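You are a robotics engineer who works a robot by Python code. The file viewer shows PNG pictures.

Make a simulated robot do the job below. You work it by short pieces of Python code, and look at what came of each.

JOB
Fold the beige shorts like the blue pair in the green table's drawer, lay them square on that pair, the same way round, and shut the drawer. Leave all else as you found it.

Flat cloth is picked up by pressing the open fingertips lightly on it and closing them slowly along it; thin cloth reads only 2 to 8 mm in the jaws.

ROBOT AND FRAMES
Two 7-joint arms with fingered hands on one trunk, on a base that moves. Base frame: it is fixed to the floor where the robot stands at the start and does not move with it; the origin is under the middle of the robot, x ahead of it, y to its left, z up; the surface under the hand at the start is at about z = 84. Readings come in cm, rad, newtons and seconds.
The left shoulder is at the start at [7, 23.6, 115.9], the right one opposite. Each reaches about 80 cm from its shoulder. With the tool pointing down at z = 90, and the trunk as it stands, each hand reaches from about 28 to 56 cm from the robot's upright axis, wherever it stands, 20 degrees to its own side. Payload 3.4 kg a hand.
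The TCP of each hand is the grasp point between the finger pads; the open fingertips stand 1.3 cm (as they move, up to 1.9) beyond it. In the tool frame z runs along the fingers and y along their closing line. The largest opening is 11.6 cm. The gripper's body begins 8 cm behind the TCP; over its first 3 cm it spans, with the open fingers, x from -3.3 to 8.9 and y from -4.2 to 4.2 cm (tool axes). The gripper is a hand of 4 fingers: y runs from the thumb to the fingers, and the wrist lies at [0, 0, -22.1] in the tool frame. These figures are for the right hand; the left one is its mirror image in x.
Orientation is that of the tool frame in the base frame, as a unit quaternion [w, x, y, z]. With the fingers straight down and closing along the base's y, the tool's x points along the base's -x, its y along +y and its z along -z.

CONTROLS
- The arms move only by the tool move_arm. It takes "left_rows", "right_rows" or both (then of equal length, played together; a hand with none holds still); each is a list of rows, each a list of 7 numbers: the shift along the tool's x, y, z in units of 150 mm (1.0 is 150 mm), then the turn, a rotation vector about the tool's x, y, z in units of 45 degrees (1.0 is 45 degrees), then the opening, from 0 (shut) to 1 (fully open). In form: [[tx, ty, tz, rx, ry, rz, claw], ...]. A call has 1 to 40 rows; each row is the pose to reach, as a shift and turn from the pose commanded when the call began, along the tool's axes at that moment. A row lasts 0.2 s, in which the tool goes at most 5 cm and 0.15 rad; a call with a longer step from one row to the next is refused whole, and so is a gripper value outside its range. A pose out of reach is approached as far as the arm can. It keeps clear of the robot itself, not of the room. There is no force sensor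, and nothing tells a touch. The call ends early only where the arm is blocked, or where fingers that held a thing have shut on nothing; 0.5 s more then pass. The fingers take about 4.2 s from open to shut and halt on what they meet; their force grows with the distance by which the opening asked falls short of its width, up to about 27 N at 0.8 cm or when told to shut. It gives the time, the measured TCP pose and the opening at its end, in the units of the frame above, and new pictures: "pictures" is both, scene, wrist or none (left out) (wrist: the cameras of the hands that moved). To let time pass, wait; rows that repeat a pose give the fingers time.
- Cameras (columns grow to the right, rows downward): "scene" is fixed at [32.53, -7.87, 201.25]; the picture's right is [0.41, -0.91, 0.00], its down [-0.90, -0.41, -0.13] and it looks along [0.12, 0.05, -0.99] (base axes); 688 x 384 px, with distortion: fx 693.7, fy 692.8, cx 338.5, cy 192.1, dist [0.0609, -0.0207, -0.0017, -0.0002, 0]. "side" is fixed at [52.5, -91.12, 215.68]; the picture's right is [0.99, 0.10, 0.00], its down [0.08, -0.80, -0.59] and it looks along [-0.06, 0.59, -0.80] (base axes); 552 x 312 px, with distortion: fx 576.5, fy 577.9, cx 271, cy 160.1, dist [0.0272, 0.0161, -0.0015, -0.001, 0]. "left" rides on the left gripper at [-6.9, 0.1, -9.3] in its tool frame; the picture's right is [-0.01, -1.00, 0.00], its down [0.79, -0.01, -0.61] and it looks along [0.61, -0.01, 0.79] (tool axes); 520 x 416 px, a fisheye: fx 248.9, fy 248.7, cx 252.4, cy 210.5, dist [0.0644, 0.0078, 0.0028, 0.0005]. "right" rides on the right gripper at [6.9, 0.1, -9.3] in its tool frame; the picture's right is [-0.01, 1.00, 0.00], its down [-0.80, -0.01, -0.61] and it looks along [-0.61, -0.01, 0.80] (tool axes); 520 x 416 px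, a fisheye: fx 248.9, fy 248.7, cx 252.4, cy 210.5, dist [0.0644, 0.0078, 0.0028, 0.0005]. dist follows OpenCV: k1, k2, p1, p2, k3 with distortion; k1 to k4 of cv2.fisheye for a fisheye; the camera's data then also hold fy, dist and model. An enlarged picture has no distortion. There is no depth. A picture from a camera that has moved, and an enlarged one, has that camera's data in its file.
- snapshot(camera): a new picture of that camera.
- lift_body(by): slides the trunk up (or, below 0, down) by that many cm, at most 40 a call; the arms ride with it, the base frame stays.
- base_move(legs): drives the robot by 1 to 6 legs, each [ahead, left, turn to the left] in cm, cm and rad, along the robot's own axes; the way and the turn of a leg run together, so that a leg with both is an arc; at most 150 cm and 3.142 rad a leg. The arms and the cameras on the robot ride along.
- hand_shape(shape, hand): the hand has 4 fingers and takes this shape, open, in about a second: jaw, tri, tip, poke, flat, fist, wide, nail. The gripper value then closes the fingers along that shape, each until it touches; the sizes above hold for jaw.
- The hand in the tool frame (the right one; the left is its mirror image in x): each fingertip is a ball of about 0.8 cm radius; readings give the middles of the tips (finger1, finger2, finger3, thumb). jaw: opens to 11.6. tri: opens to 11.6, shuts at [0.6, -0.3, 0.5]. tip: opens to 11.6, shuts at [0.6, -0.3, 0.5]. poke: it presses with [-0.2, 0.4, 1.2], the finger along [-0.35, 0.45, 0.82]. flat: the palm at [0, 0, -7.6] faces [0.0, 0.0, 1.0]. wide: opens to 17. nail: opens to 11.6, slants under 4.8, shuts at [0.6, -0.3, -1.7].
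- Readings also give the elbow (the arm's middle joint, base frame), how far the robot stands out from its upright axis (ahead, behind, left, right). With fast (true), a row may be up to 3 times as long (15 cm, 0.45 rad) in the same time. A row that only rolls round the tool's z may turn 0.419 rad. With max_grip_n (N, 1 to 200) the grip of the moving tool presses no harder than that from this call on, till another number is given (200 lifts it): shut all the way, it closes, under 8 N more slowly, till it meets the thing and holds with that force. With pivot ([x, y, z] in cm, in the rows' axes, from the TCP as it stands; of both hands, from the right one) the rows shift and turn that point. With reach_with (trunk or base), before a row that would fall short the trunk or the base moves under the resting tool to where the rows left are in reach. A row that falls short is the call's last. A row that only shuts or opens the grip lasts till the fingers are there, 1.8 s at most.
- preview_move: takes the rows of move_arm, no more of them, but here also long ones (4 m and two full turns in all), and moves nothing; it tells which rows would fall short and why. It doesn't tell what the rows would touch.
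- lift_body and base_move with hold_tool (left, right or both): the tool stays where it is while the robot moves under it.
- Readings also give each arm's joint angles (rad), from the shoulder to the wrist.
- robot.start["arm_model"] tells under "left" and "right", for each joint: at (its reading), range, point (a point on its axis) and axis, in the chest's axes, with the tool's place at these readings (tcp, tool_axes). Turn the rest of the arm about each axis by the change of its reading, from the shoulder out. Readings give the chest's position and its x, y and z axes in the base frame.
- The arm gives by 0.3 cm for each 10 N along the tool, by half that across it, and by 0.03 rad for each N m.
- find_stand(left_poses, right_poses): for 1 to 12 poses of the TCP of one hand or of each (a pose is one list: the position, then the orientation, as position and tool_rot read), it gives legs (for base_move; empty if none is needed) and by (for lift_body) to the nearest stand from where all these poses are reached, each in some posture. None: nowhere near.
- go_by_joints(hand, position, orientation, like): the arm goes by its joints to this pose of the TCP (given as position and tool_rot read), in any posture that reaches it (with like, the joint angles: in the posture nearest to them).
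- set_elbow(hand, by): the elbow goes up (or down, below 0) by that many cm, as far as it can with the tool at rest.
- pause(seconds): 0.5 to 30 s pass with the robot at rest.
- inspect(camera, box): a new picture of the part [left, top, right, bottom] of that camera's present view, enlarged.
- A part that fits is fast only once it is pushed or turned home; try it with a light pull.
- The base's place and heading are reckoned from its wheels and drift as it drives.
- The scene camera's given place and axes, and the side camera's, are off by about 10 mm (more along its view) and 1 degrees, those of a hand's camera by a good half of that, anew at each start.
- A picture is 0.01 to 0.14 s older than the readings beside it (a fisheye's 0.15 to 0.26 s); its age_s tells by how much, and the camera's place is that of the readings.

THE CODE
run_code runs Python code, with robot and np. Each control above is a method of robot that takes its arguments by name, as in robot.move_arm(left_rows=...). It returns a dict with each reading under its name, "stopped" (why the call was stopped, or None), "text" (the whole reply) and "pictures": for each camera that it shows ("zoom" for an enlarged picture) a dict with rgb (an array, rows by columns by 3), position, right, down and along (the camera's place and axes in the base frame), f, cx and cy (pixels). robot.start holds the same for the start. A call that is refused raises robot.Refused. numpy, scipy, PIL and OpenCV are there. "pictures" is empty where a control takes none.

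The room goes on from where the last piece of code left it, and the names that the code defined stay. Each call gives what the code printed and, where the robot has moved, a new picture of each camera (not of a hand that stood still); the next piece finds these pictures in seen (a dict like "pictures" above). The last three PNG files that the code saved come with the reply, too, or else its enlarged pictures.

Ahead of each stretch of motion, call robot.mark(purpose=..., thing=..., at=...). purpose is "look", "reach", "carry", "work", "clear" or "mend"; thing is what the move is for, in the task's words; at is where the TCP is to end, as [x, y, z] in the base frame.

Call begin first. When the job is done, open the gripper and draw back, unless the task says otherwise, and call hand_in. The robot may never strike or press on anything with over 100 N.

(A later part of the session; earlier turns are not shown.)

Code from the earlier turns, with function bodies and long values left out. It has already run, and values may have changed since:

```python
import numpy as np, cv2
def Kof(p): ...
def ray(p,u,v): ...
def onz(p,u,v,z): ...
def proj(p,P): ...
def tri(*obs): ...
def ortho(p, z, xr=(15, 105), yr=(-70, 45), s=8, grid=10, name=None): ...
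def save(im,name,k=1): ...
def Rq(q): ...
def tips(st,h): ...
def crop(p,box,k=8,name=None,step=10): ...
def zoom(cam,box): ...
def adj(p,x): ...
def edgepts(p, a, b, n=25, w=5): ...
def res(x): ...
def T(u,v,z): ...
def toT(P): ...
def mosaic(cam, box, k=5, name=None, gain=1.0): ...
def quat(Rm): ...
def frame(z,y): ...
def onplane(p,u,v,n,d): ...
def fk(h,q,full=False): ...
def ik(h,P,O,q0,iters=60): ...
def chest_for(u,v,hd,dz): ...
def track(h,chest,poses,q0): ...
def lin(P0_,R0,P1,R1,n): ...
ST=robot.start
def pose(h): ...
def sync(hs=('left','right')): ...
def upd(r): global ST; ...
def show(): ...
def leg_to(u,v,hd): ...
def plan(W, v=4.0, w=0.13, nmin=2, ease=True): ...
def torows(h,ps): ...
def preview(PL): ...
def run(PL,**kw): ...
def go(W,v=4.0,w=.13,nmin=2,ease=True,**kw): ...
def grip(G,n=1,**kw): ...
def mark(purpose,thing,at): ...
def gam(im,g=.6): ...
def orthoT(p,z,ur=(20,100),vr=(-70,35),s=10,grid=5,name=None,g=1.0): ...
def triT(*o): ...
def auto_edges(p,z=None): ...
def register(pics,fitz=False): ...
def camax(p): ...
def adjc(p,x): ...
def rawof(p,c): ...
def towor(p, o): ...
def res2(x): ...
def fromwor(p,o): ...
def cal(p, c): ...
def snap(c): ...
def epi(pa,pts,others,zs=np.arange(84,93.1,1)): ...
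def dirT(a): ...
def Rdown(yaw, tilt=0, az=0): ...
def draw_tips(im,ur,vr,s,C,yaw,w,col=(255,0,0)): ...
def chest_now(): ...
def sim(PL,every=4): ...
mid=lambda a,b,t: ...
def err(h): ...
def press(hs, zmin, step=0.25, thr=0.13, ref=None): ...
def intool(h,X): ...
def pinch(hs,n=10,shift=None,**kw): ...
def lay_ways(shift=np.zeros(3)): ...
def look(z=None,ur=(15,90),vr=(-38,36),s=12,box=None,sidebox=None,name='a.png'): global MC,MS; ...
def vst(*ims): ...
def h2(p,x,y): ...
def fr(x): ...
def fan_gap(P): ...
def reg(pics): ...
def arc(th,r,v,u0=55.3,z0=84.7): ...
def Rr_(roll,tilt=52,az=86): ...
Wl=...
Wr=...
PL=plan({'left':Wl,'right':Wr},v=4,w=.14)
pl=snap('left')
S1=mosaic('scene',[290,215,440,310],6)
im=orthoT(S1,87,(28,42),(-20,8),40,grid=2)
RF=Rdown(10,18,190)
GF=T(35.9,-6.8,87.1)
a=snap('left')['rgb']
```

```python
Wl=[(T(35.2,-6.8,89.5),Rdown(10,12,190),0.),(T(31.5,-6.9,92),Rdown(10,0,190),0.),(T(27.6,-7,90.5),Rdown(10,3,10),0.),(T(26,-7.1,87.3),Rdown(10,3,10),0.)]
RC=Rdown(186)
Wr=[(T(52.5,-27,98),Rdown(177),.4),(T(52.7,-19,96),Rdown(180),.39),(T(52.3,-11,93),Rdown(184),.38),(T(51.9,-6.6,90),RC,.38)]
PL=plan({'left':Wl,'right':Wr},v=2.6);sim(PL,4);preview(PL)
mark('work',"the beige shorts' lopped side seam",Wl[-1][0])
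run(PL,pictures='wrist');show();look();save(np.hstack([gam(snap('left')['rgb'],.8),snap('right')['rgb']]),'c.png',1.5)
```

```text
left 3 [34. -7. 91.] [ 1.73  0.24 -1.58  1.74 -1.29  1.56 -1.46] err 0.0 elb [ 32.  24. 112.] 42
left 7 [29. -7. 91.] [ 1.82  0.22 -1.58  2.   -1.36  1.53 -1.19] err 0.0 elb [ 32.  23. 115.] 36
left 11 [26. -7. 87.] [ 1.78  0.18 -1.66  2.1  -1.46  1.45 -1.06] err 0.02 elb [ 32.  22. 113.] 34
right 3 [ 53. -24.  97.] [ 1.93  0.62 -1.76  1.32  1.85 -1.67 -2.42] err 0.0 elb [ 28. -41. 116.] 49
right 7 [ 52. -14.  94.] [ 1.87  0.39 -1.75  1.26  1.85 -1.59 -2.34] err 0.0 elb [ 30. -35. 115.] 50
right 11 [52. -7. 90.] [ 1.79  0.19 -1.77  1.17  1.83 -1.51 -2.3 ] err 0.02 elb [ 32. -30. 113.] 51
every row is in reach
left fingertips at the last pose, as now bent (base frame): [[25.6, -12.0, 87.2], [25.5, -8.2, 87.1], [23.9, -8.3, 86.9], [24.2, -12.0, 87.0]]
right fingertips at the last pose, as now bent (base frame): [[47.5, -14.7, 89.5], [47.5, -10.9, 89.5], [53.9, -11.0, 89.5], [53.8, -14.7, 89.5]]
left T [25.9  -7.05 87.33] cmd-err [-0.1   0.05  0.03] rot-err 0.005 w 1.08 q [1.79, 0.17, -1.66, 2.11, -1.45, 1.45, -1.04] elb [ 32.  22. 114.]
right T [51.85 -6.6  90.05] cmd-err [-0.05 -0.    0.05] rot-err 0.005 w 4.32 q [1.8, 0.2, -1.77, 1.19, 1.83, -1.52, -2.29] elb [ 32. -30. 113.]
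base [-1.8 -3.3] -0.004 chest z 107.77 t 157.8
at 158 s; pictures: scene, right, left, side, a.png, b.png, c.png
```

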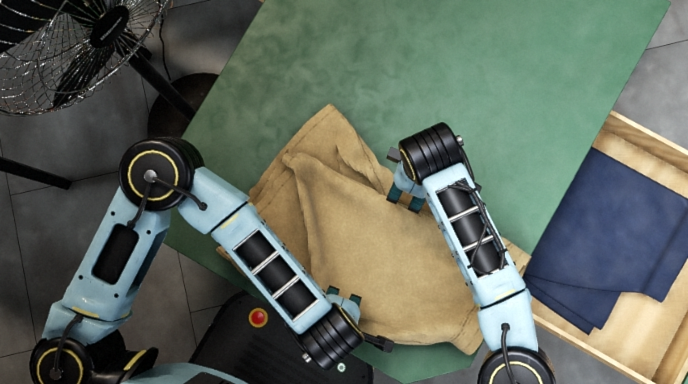

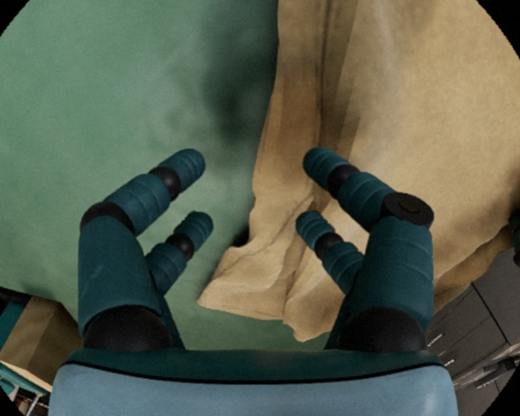

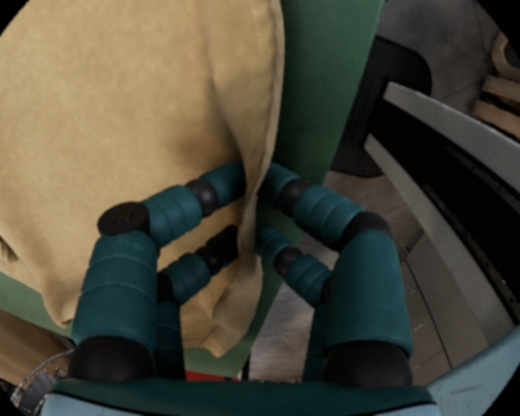

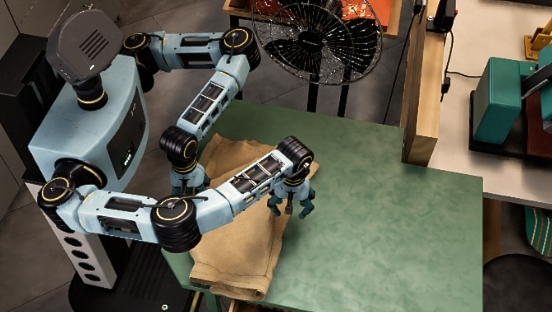

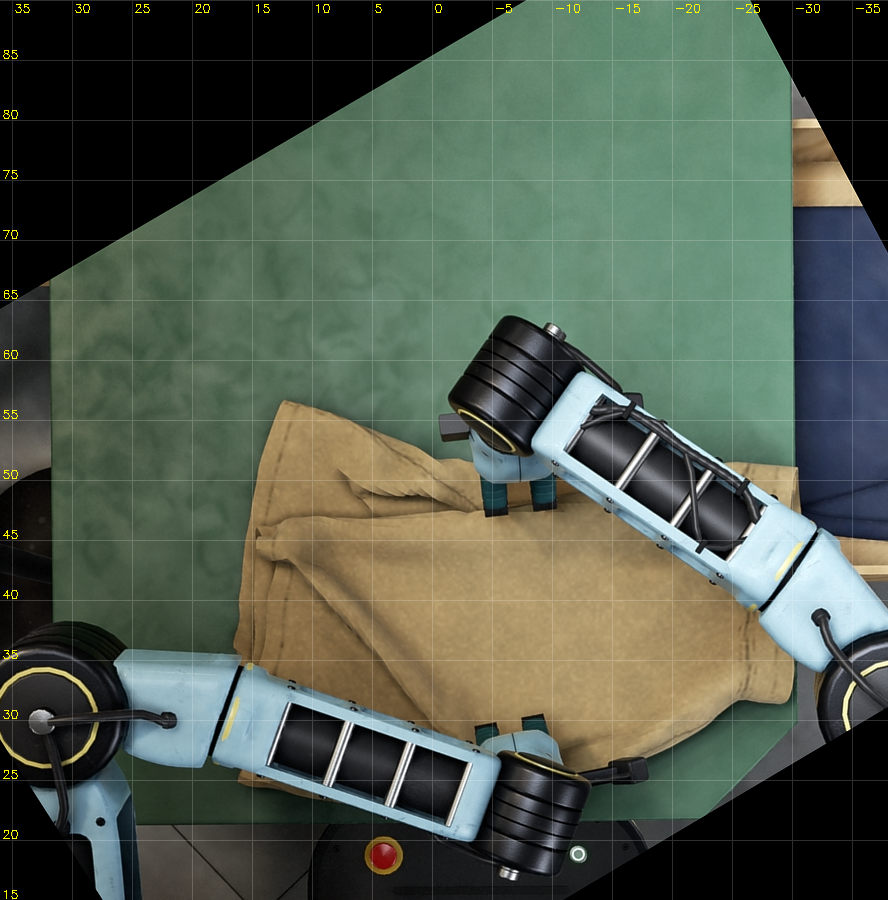

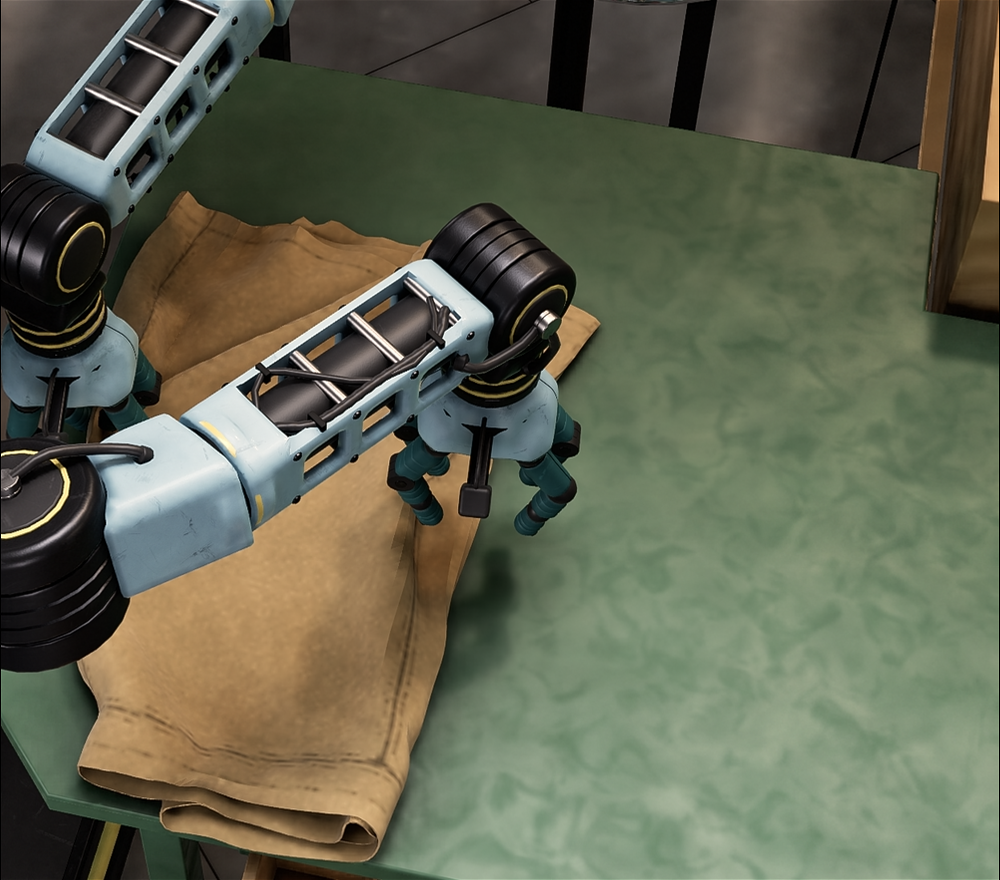

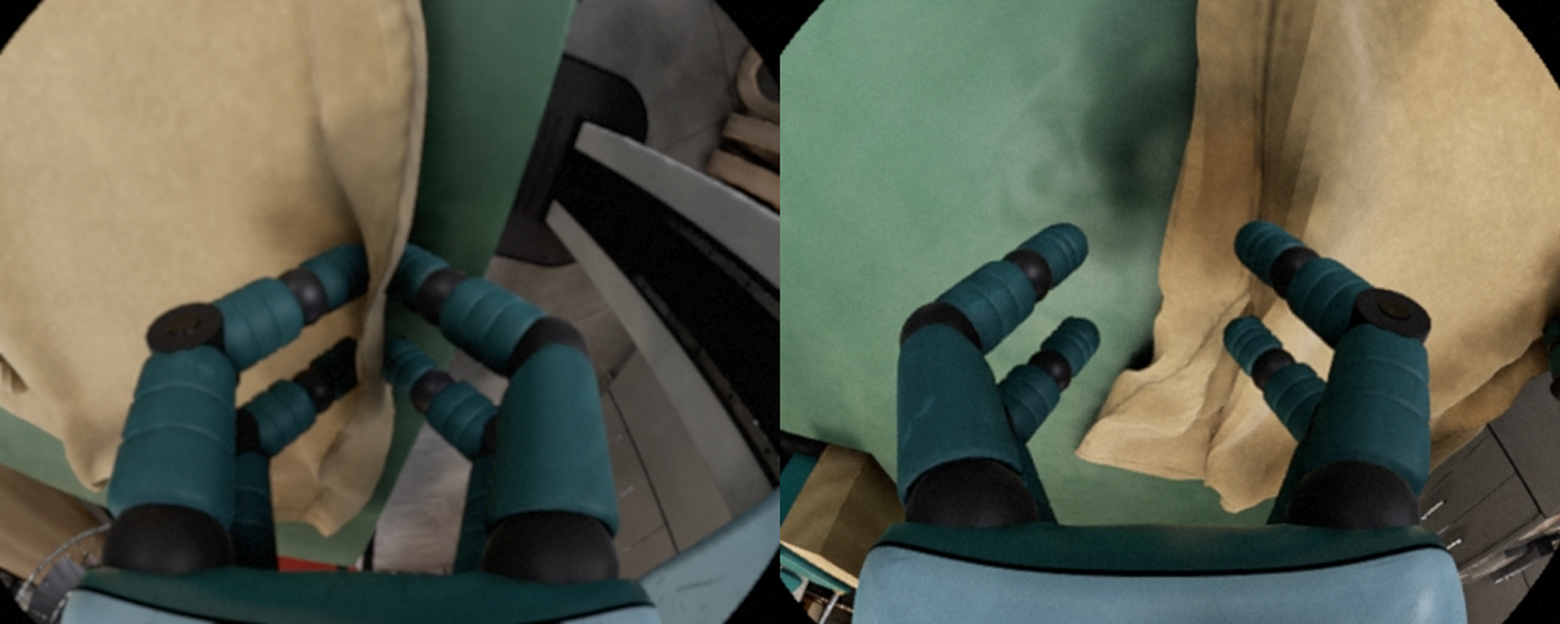

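```python
pr=snap('right');zr=cal(zoom('right',[170,0,420,330]),'right');save(gam(zr['rgb'],1.1),'a.png',2)
MS=mosaic('side',[235,195,320,305],8,'b.png')
im=orthoT(pr,85.5,(40,60),(-20,16),30,grid=2);save(im,'c.png')
```

```text
at 158 s; pictures: a.png, b.png, c.png
```

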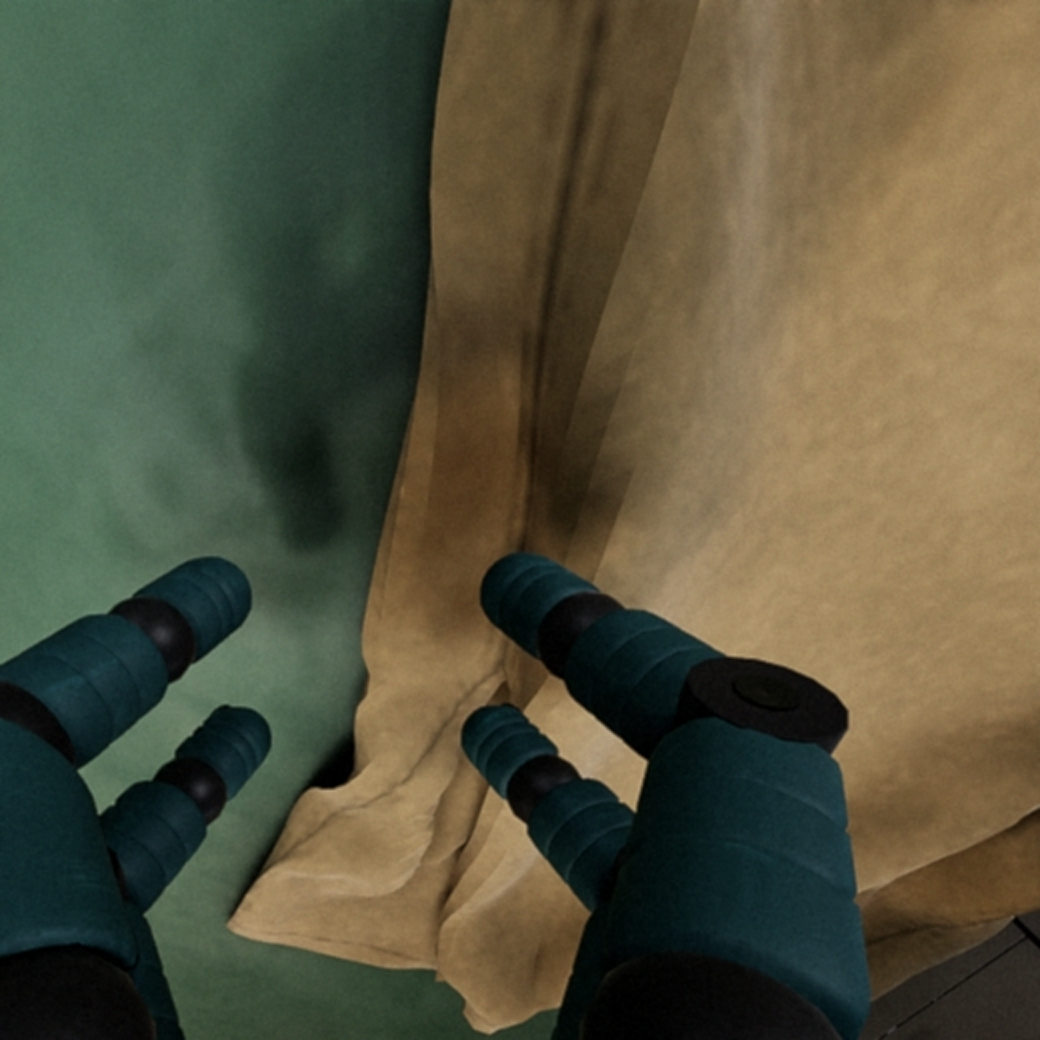

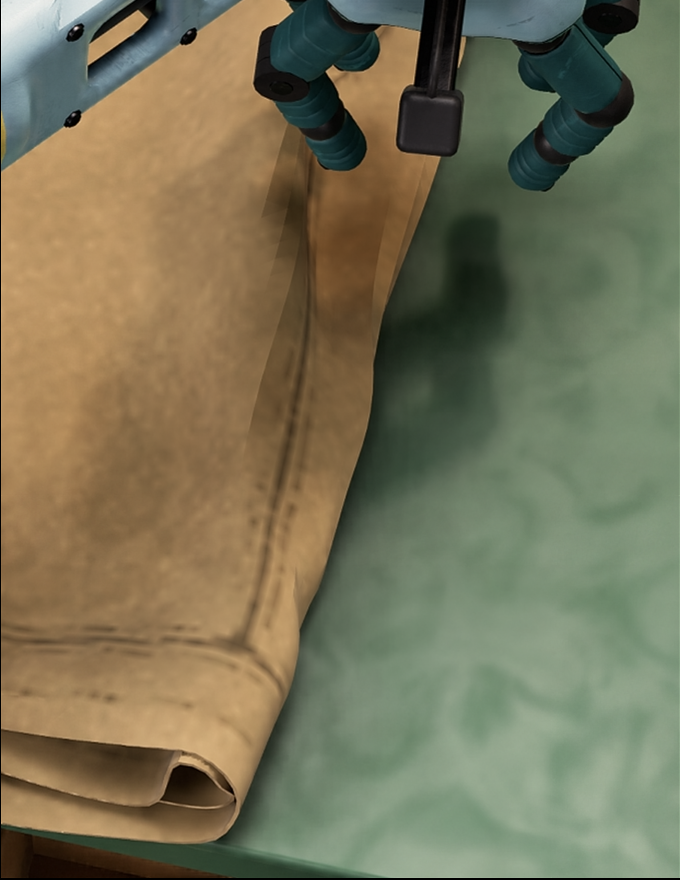

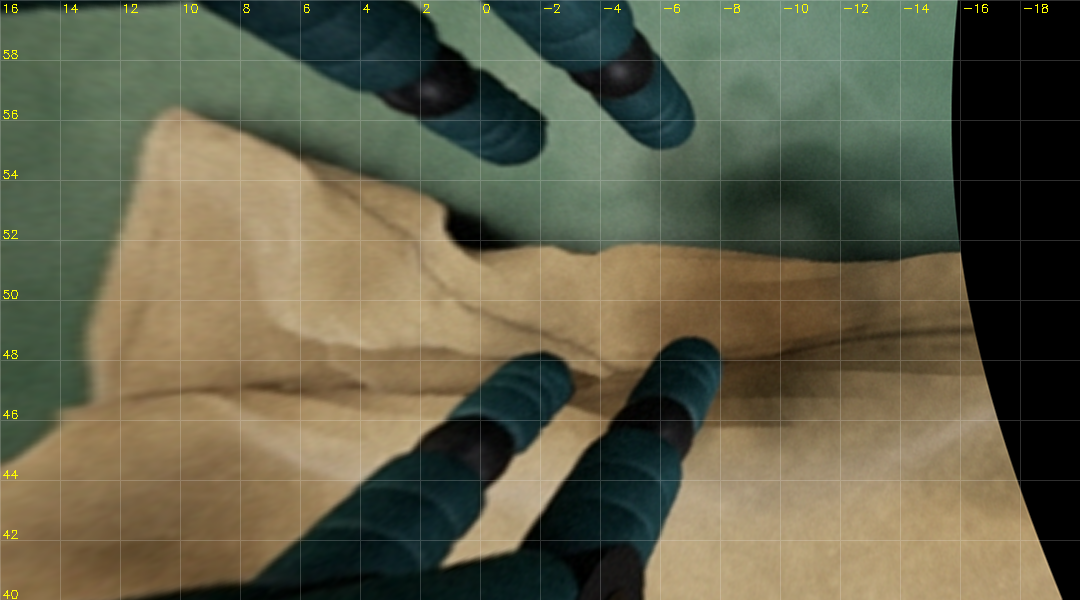

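```python
GC=T(47.8,-7.0,86.05);RC=Rdown(184)
mark('reach',"the beige shorts' centre seam",GC)
go({'right':[(GC+T(.6,0,2.2),RC,.33),(GC,RC,.32)]},v=1.5);print(err('right'))
press(['right'],85.6,step=.2,thr=.1);a=snap('right')['rgb']
pinch(['right'],9);show();print(ST['right_fingertips'])
save(np.hstack([a,snap('right')['rgb']]),'a.png',1.5);save(gam(zoom('right',[150,80,360,290])['rgb'],.7),'b.png',2)
```

```text
[-0.095 -0.06   0.06 ]
[('right', np.float64(85.85), [-0.14, -0.05, 0.11], 3.66, np.float64(0.46))]
left T [25.87 -7.04 87.29] cmd-err [-0.13  0.06 -0.01] rot-err 0.005 w 1.08 q [1.79, 0.17, -1.66, 2.11, -1.45, 1.45, -1.04] elb [ 32.  22. 114.]
right T [47.69 -7.06 85.95] cmd-err [-0.11 -0.06  0.1 ] rot-err 0.006 w 1.33 q [1.78, 0.3, -1.82, 1.46, 1.78, -1.4, -2.1] elb [ 31. -33. 113.]
base [-1.8 -3.3] -0.004 chest z 107.77 t 163.7
[[1.91, 0.53, 0.07], [-1.92, 0.81, 0.2], [-1.85, -0.82, 0.24], [1.77, -1.11, 0.24]]
at 164 s; pictures: scene, right, side, a.png, b.png
```

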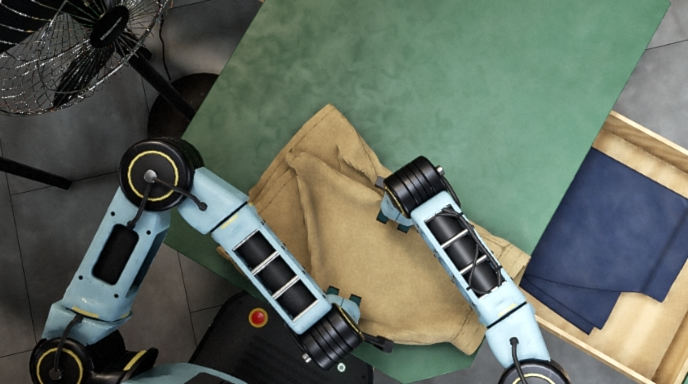

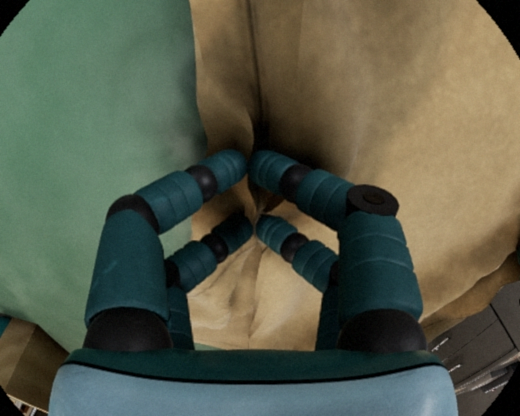

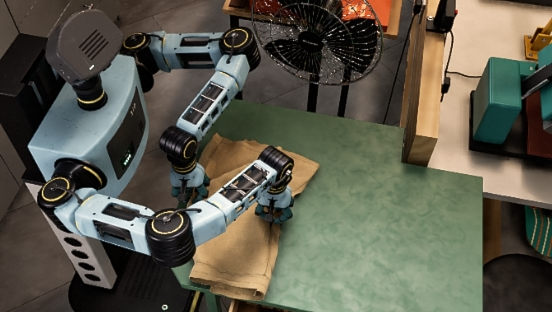

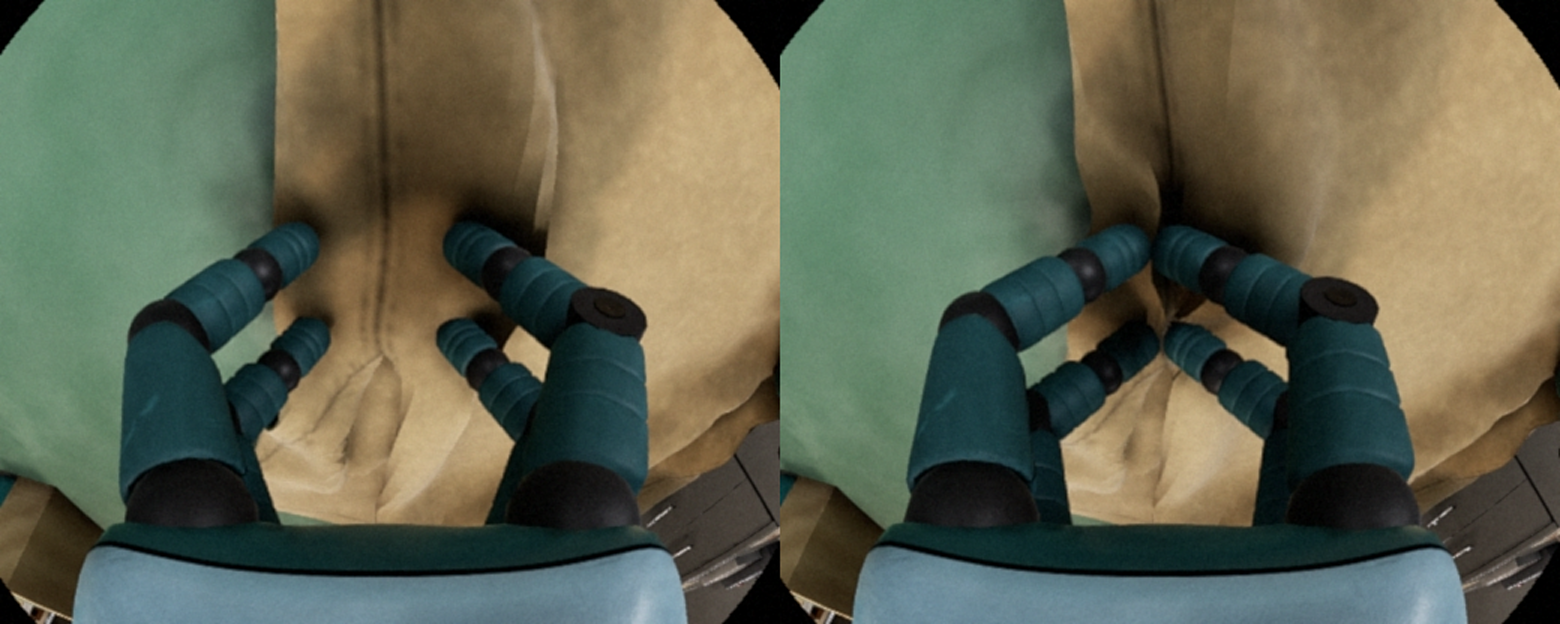

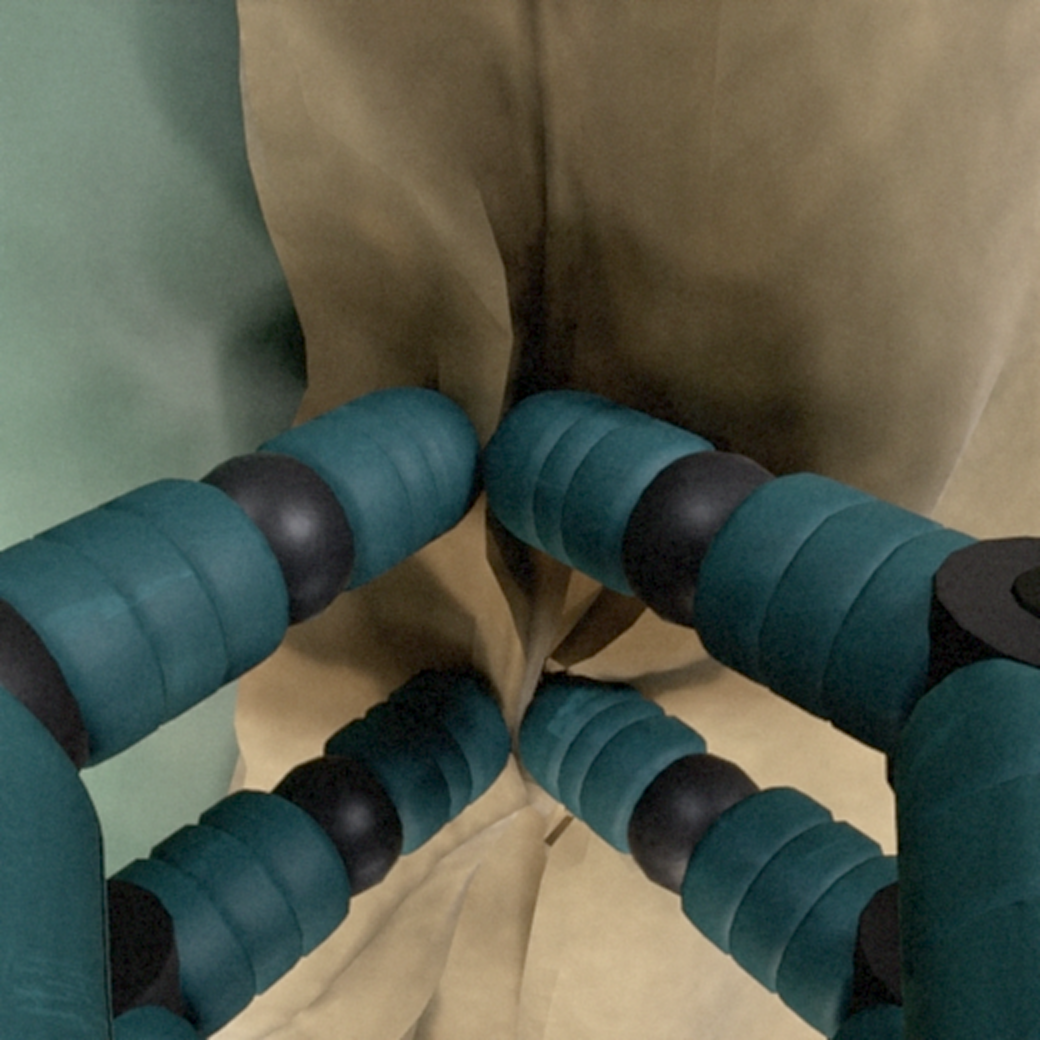

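```python
Wl=[(T(27.2,-7.1,90),Rdown(9,2,10),0.),(T(30.5,-7.1,91.5),Rdown(7),0.),(T(33.2,-7.1,90),Rdown(5),0.)]
Wr=[(T(48.7,-7,88.8),RC,0.),(T(52,-7,90.3),RC,0.),(T(54.8,-7,88.8),RC,0.)]
mark('work',"the beige shorts",Wr[-1][0])
go({'left':Wl,'right':Wr},v=1.8,pictures='wrist');show();print(ST['right_fingertips']);look()
save(np.hstack([gam(snap('left')['rgb'],.8),snap('right')['rgb']]),'c.png',1.5)
```

```text
left T [33.05 -7.   90.01] cmd-err [-0.15  0.1   0.01] rot-err 0.003 w 1.08 q [1.77, 0.23, -1.6, 1.87, -1.38, 1.53, -1.42] elb [ 32.  24. 113.]
right T [54.75 -7.07 88.85] cmd-err [-0.05 -0.07  0.05] rot-err 0.004 w 1.33 q [1.76, 0.13, -1.78, 1.0, 1.82, -1.51, -2.37] elb [ 32. -28. 112.]
base [-1.8 -3.3] -0.004 chest z 107.72 t 165.9
[[1.91, 0.53, 0.07], [-1.92, 0.81, 0.2], [-1.85, -0.82, 0.24], [1.77, -1.11, 0.24]]
at 166 s; pictures: scene, right, left, side, a.png, b.png, c.png
```

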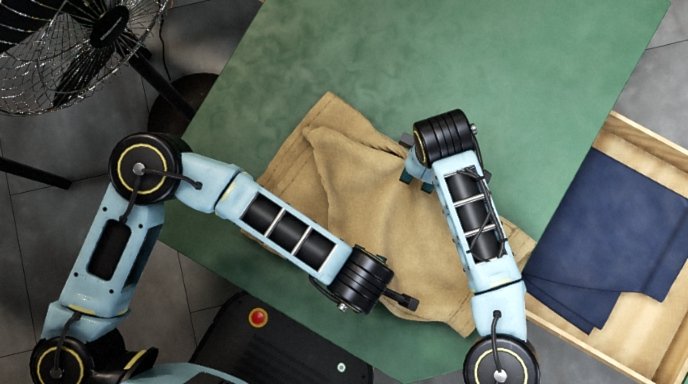

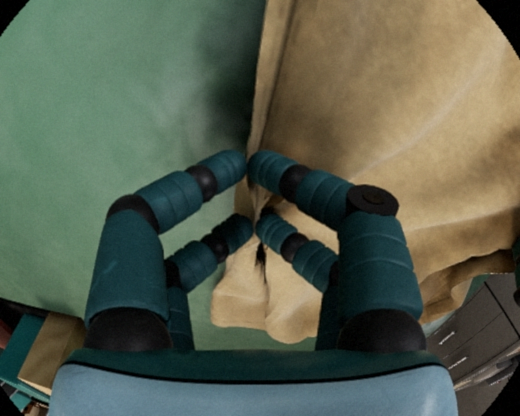

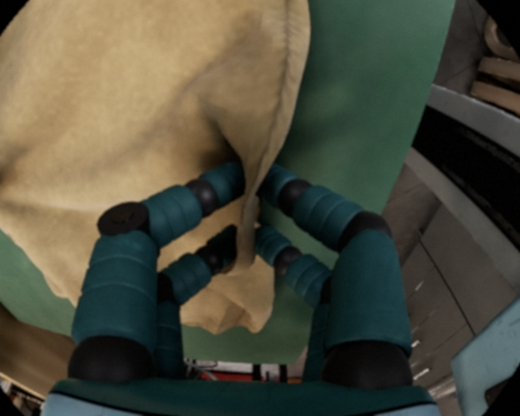

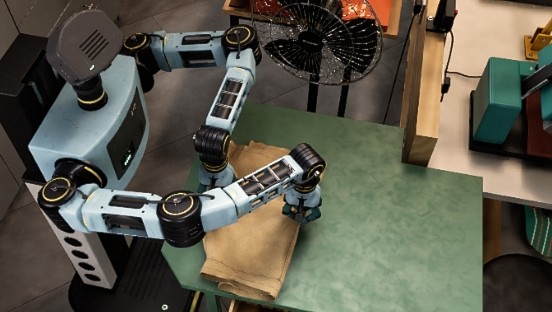

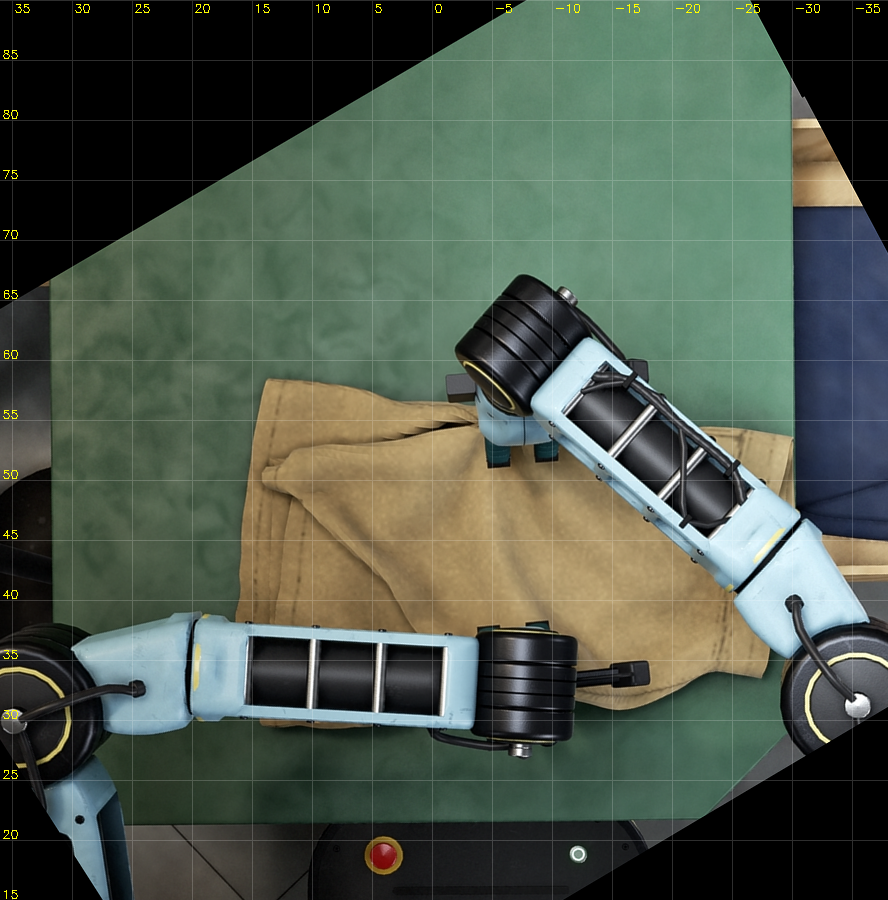

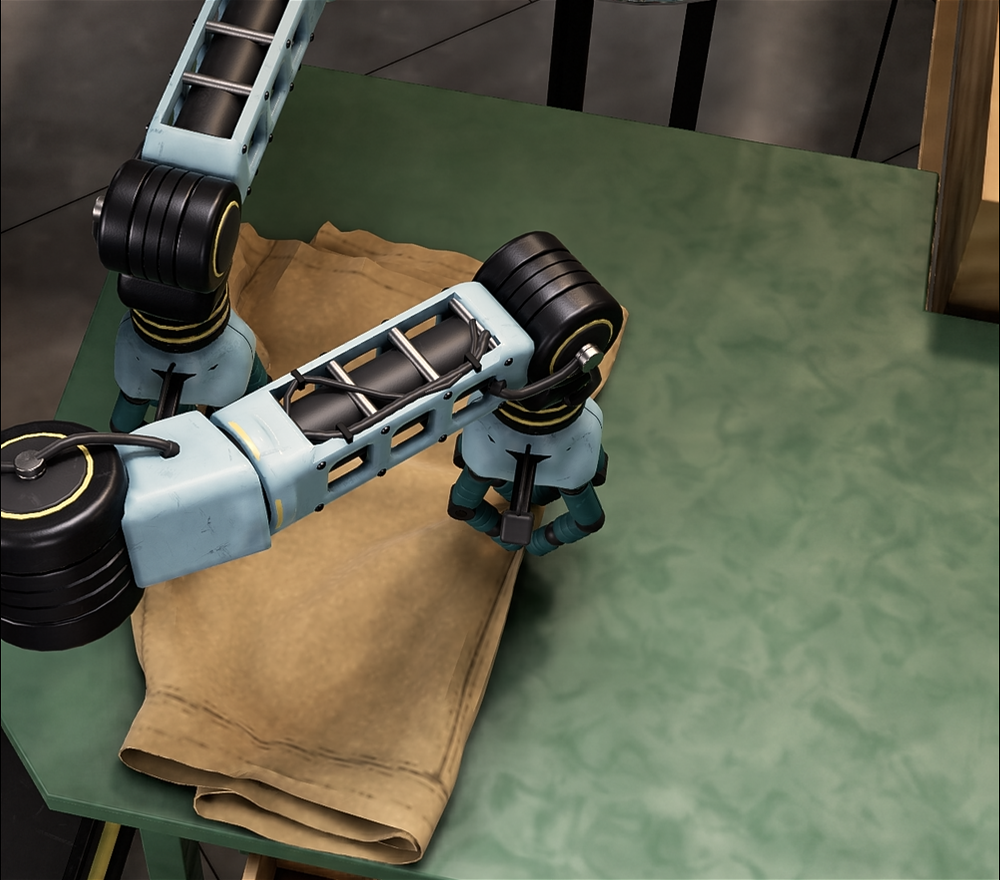

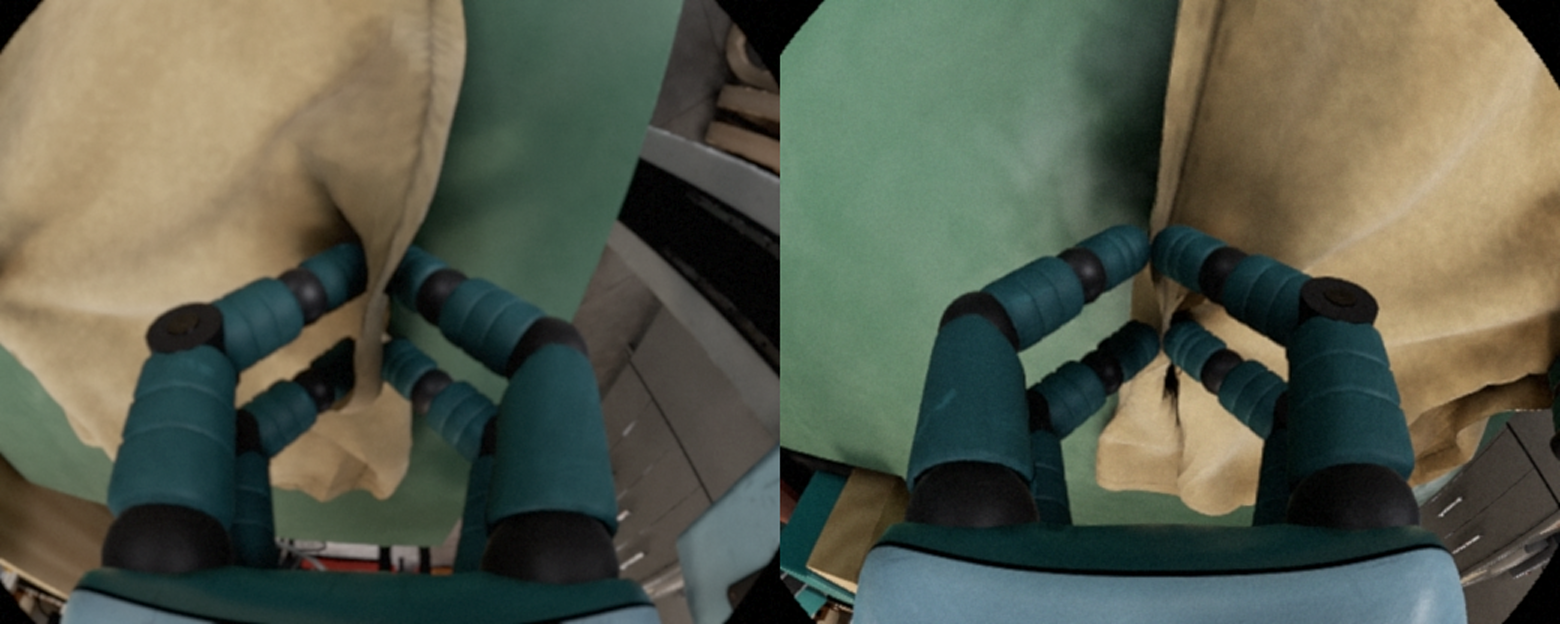

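```python
mark('look',"the beige shorts' lower side seam",T(36,-7,94))
go({'left':[(T(36,-7.1,94),Rdown(5),0.)],'right':[(T(55.6,-7,87),RC,0.)]},v=1.6);show()
pl=snap('left');save(gam(pl['rgb'],.7),'a.png',2);orthoT(pl,84.5,(20,44),(-22,18),24,grid=2,name='b.png',g=.7)
```

```text
left T [35.93 -7.03 93.98] cmd-err [-0.07  0.07 -0.02] rot-err 0.004 w 1.08 q [1.82, 0.22, -1.54, 1.74, -1.32, 1.61, -1.52] elb [ 32.  23. 114.]
right T [55.52 -7.09 87.07] cmd-err [-0.08 -0.09  0.07] rot-err 0.004 w 1.33 q [1.72, 0.1, -1.79, 0.94, 1.8, -1.49, -2.4] elb [ 32. -27. 111.]
base [-1.8 -3.3] -0.004 chest z 107.72 t 167.4
at 168 s; pictures: scene, right, left, side, a.png, b.png
```

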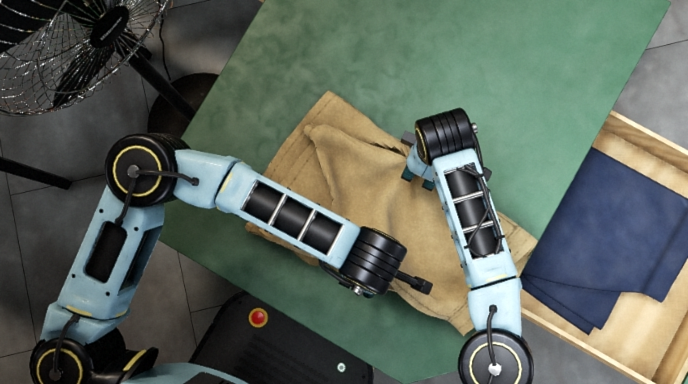

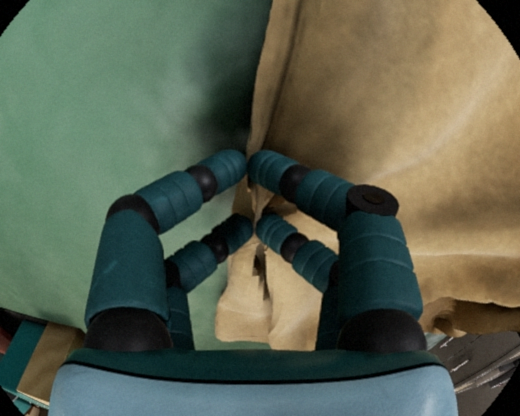

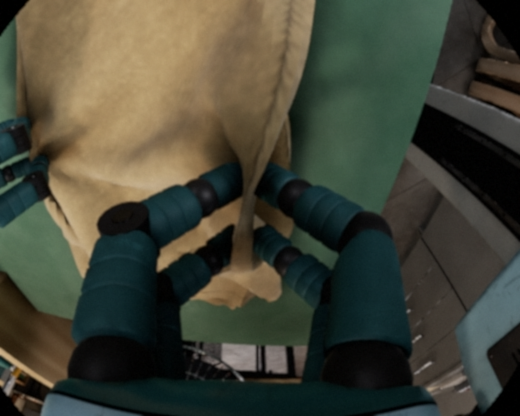

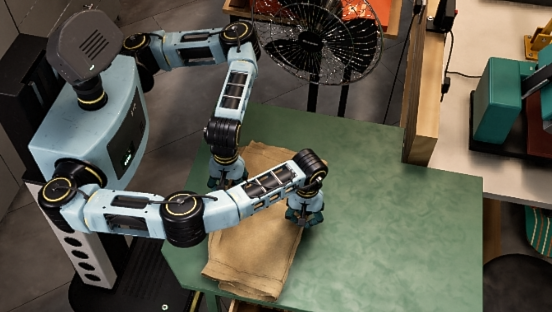

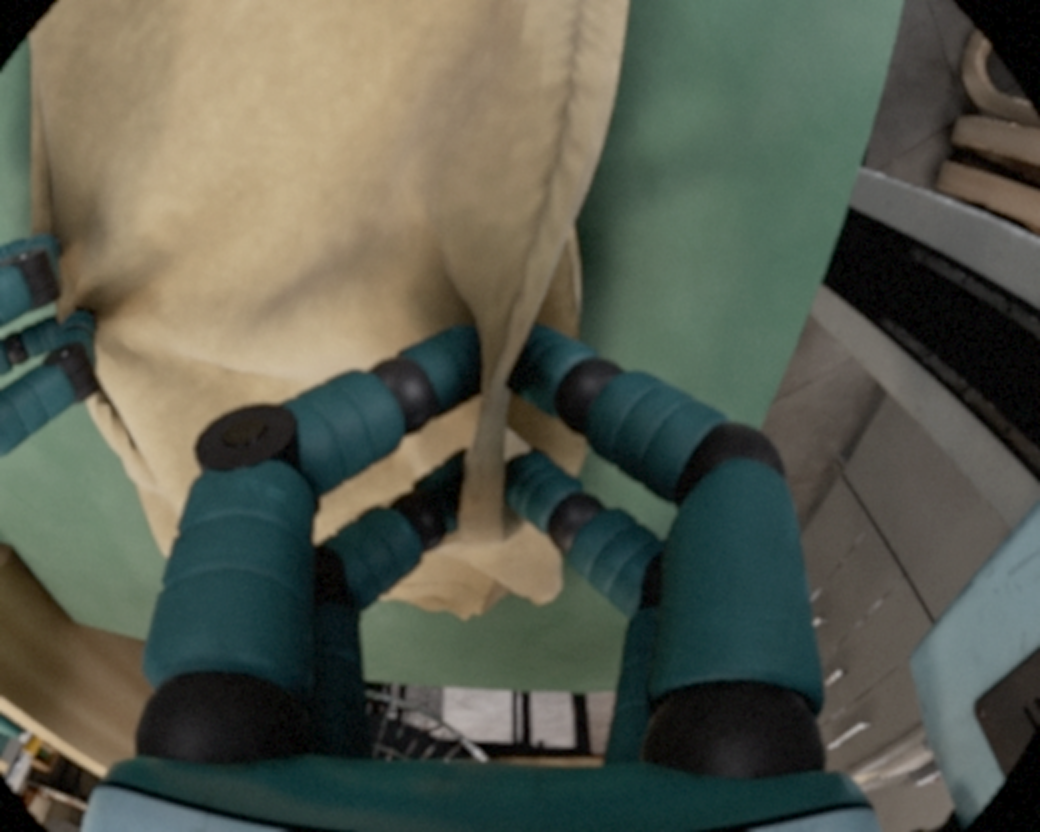

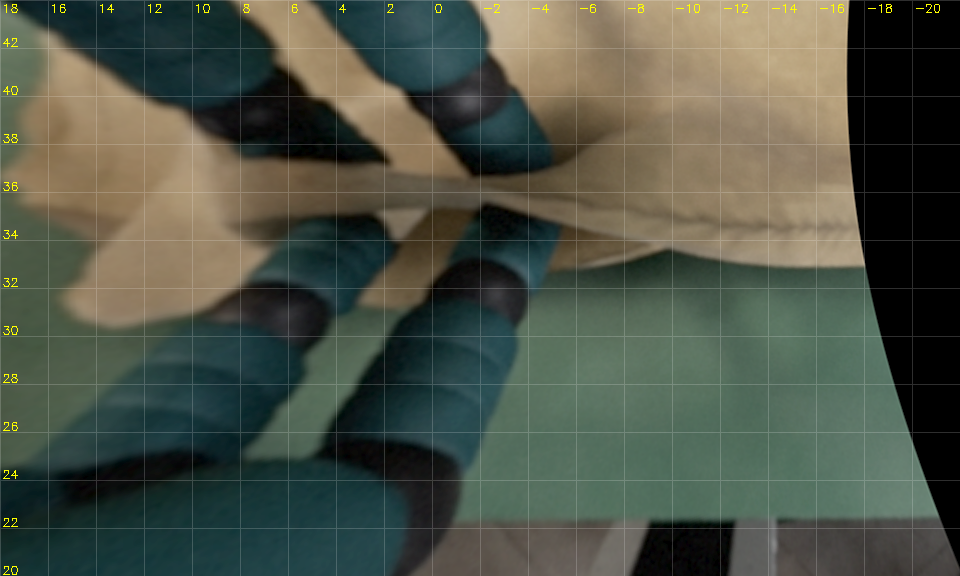

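```python
RN=Rdown(6)
mark('reach',"both side seams of the beige shorts",T(34.4,-7,85.7))
go({'left':[(T(35,-7.1,89.5),RN,0.),(T(34.6,-7.1,86.9),RN,0.)]},v=2.2)
grip({'left':.44})
a=gam(snap('left')['rgb'],.7)
go({'left':[(T(34.3,-7.1,85.75),RN,.44)]},v=.7,ease=False);print(err('left'))
press(['left'],85.2,step=.2,thr=.17)
pl=snap('left');save(np.hstack([a,gam(pl['rgb'],.7)]),'a.png',1.5);orthoT(pl,84.8,(26,44),(-18,8),30,grid=2,name='b.png',g=.7)
```

```text
[-0.088  0.068  0.06 ]
[('left', np.float64(85.55), [-0.13, 0.08, 0.17], 5.13, np.float64(0.46))]
at 172 s; pictures: scene, left, side, a.png, b.png
```

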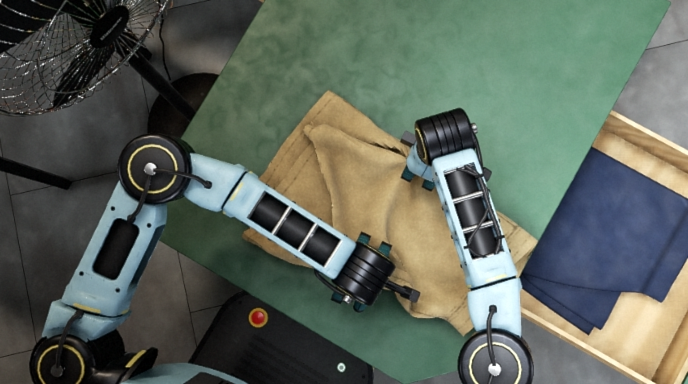

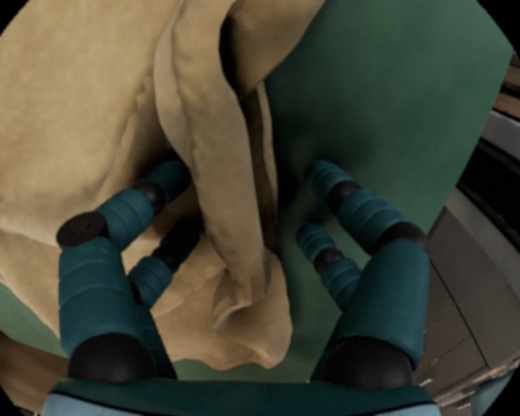

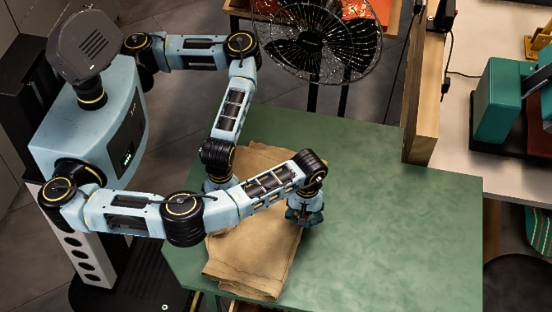

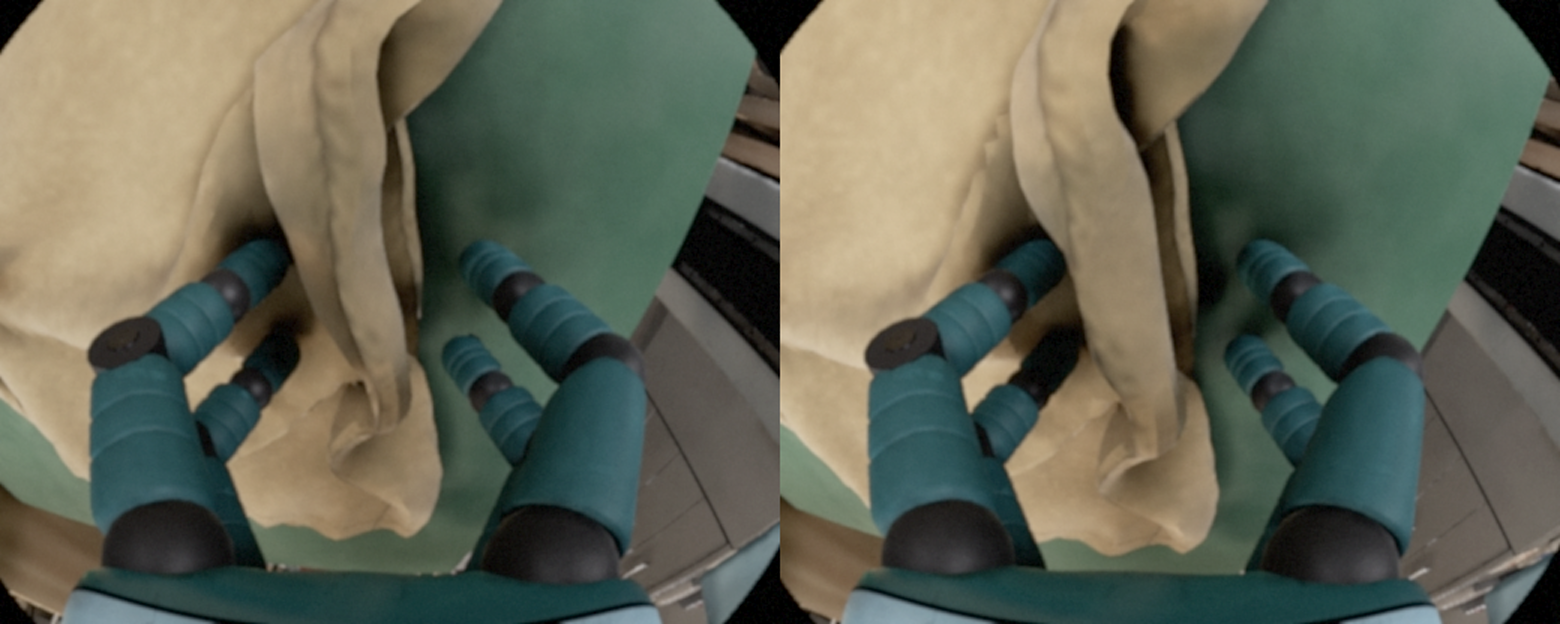

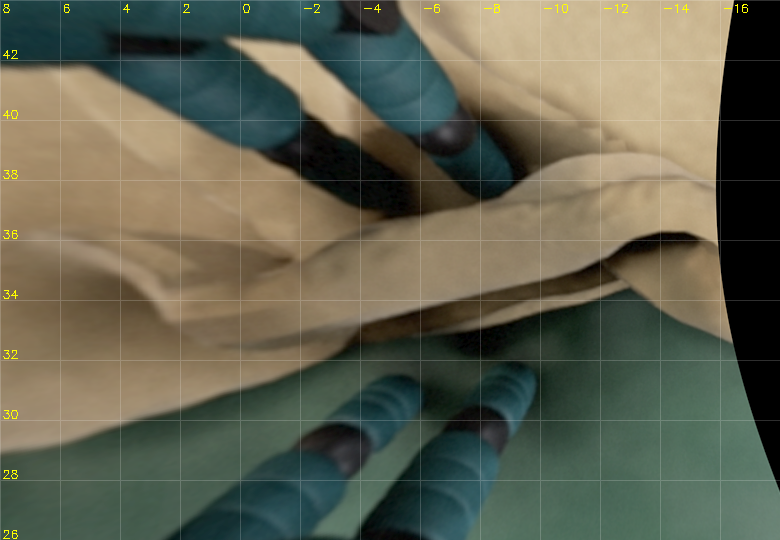

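```python
pinch(['left'],11,shift={'left':T(.4,0,0)});show();print(ST['left_fingertips'])
save(gam(zoom('left',[130,60,380,310])['rgb'],.7),'b.png',2)
```

```text
left T [34.56 -7.01 85.62] cmd-err [-0.14  0.09  0.07] rot-err 0.004 w 1.45 q [1.71, 0.22, -1.69, 1.83, -1.47, 1.45, -1.44] elb [ 32.  23. 111.]
right T [55.51 -7.09 87.08] cmd-err [-0.09 -0.09  0.08] rot-err 0.004 w 1.33 q [1.71, 0.1, -1.79, 0.94, 1.8, -1.49, -2.4] elb [ 32. -27. 111.]
base [-1.8 -3.3] -0.004 chest z 107.78 t 176.2
[[-1.82, 0.46, 0.06], [1.95, 0.79, 0.17], [1.95, -0.67, 0.15], [-1.88, -1.04, 0.11]]
at 176 s; pictures: scene, left, side, b.png
```

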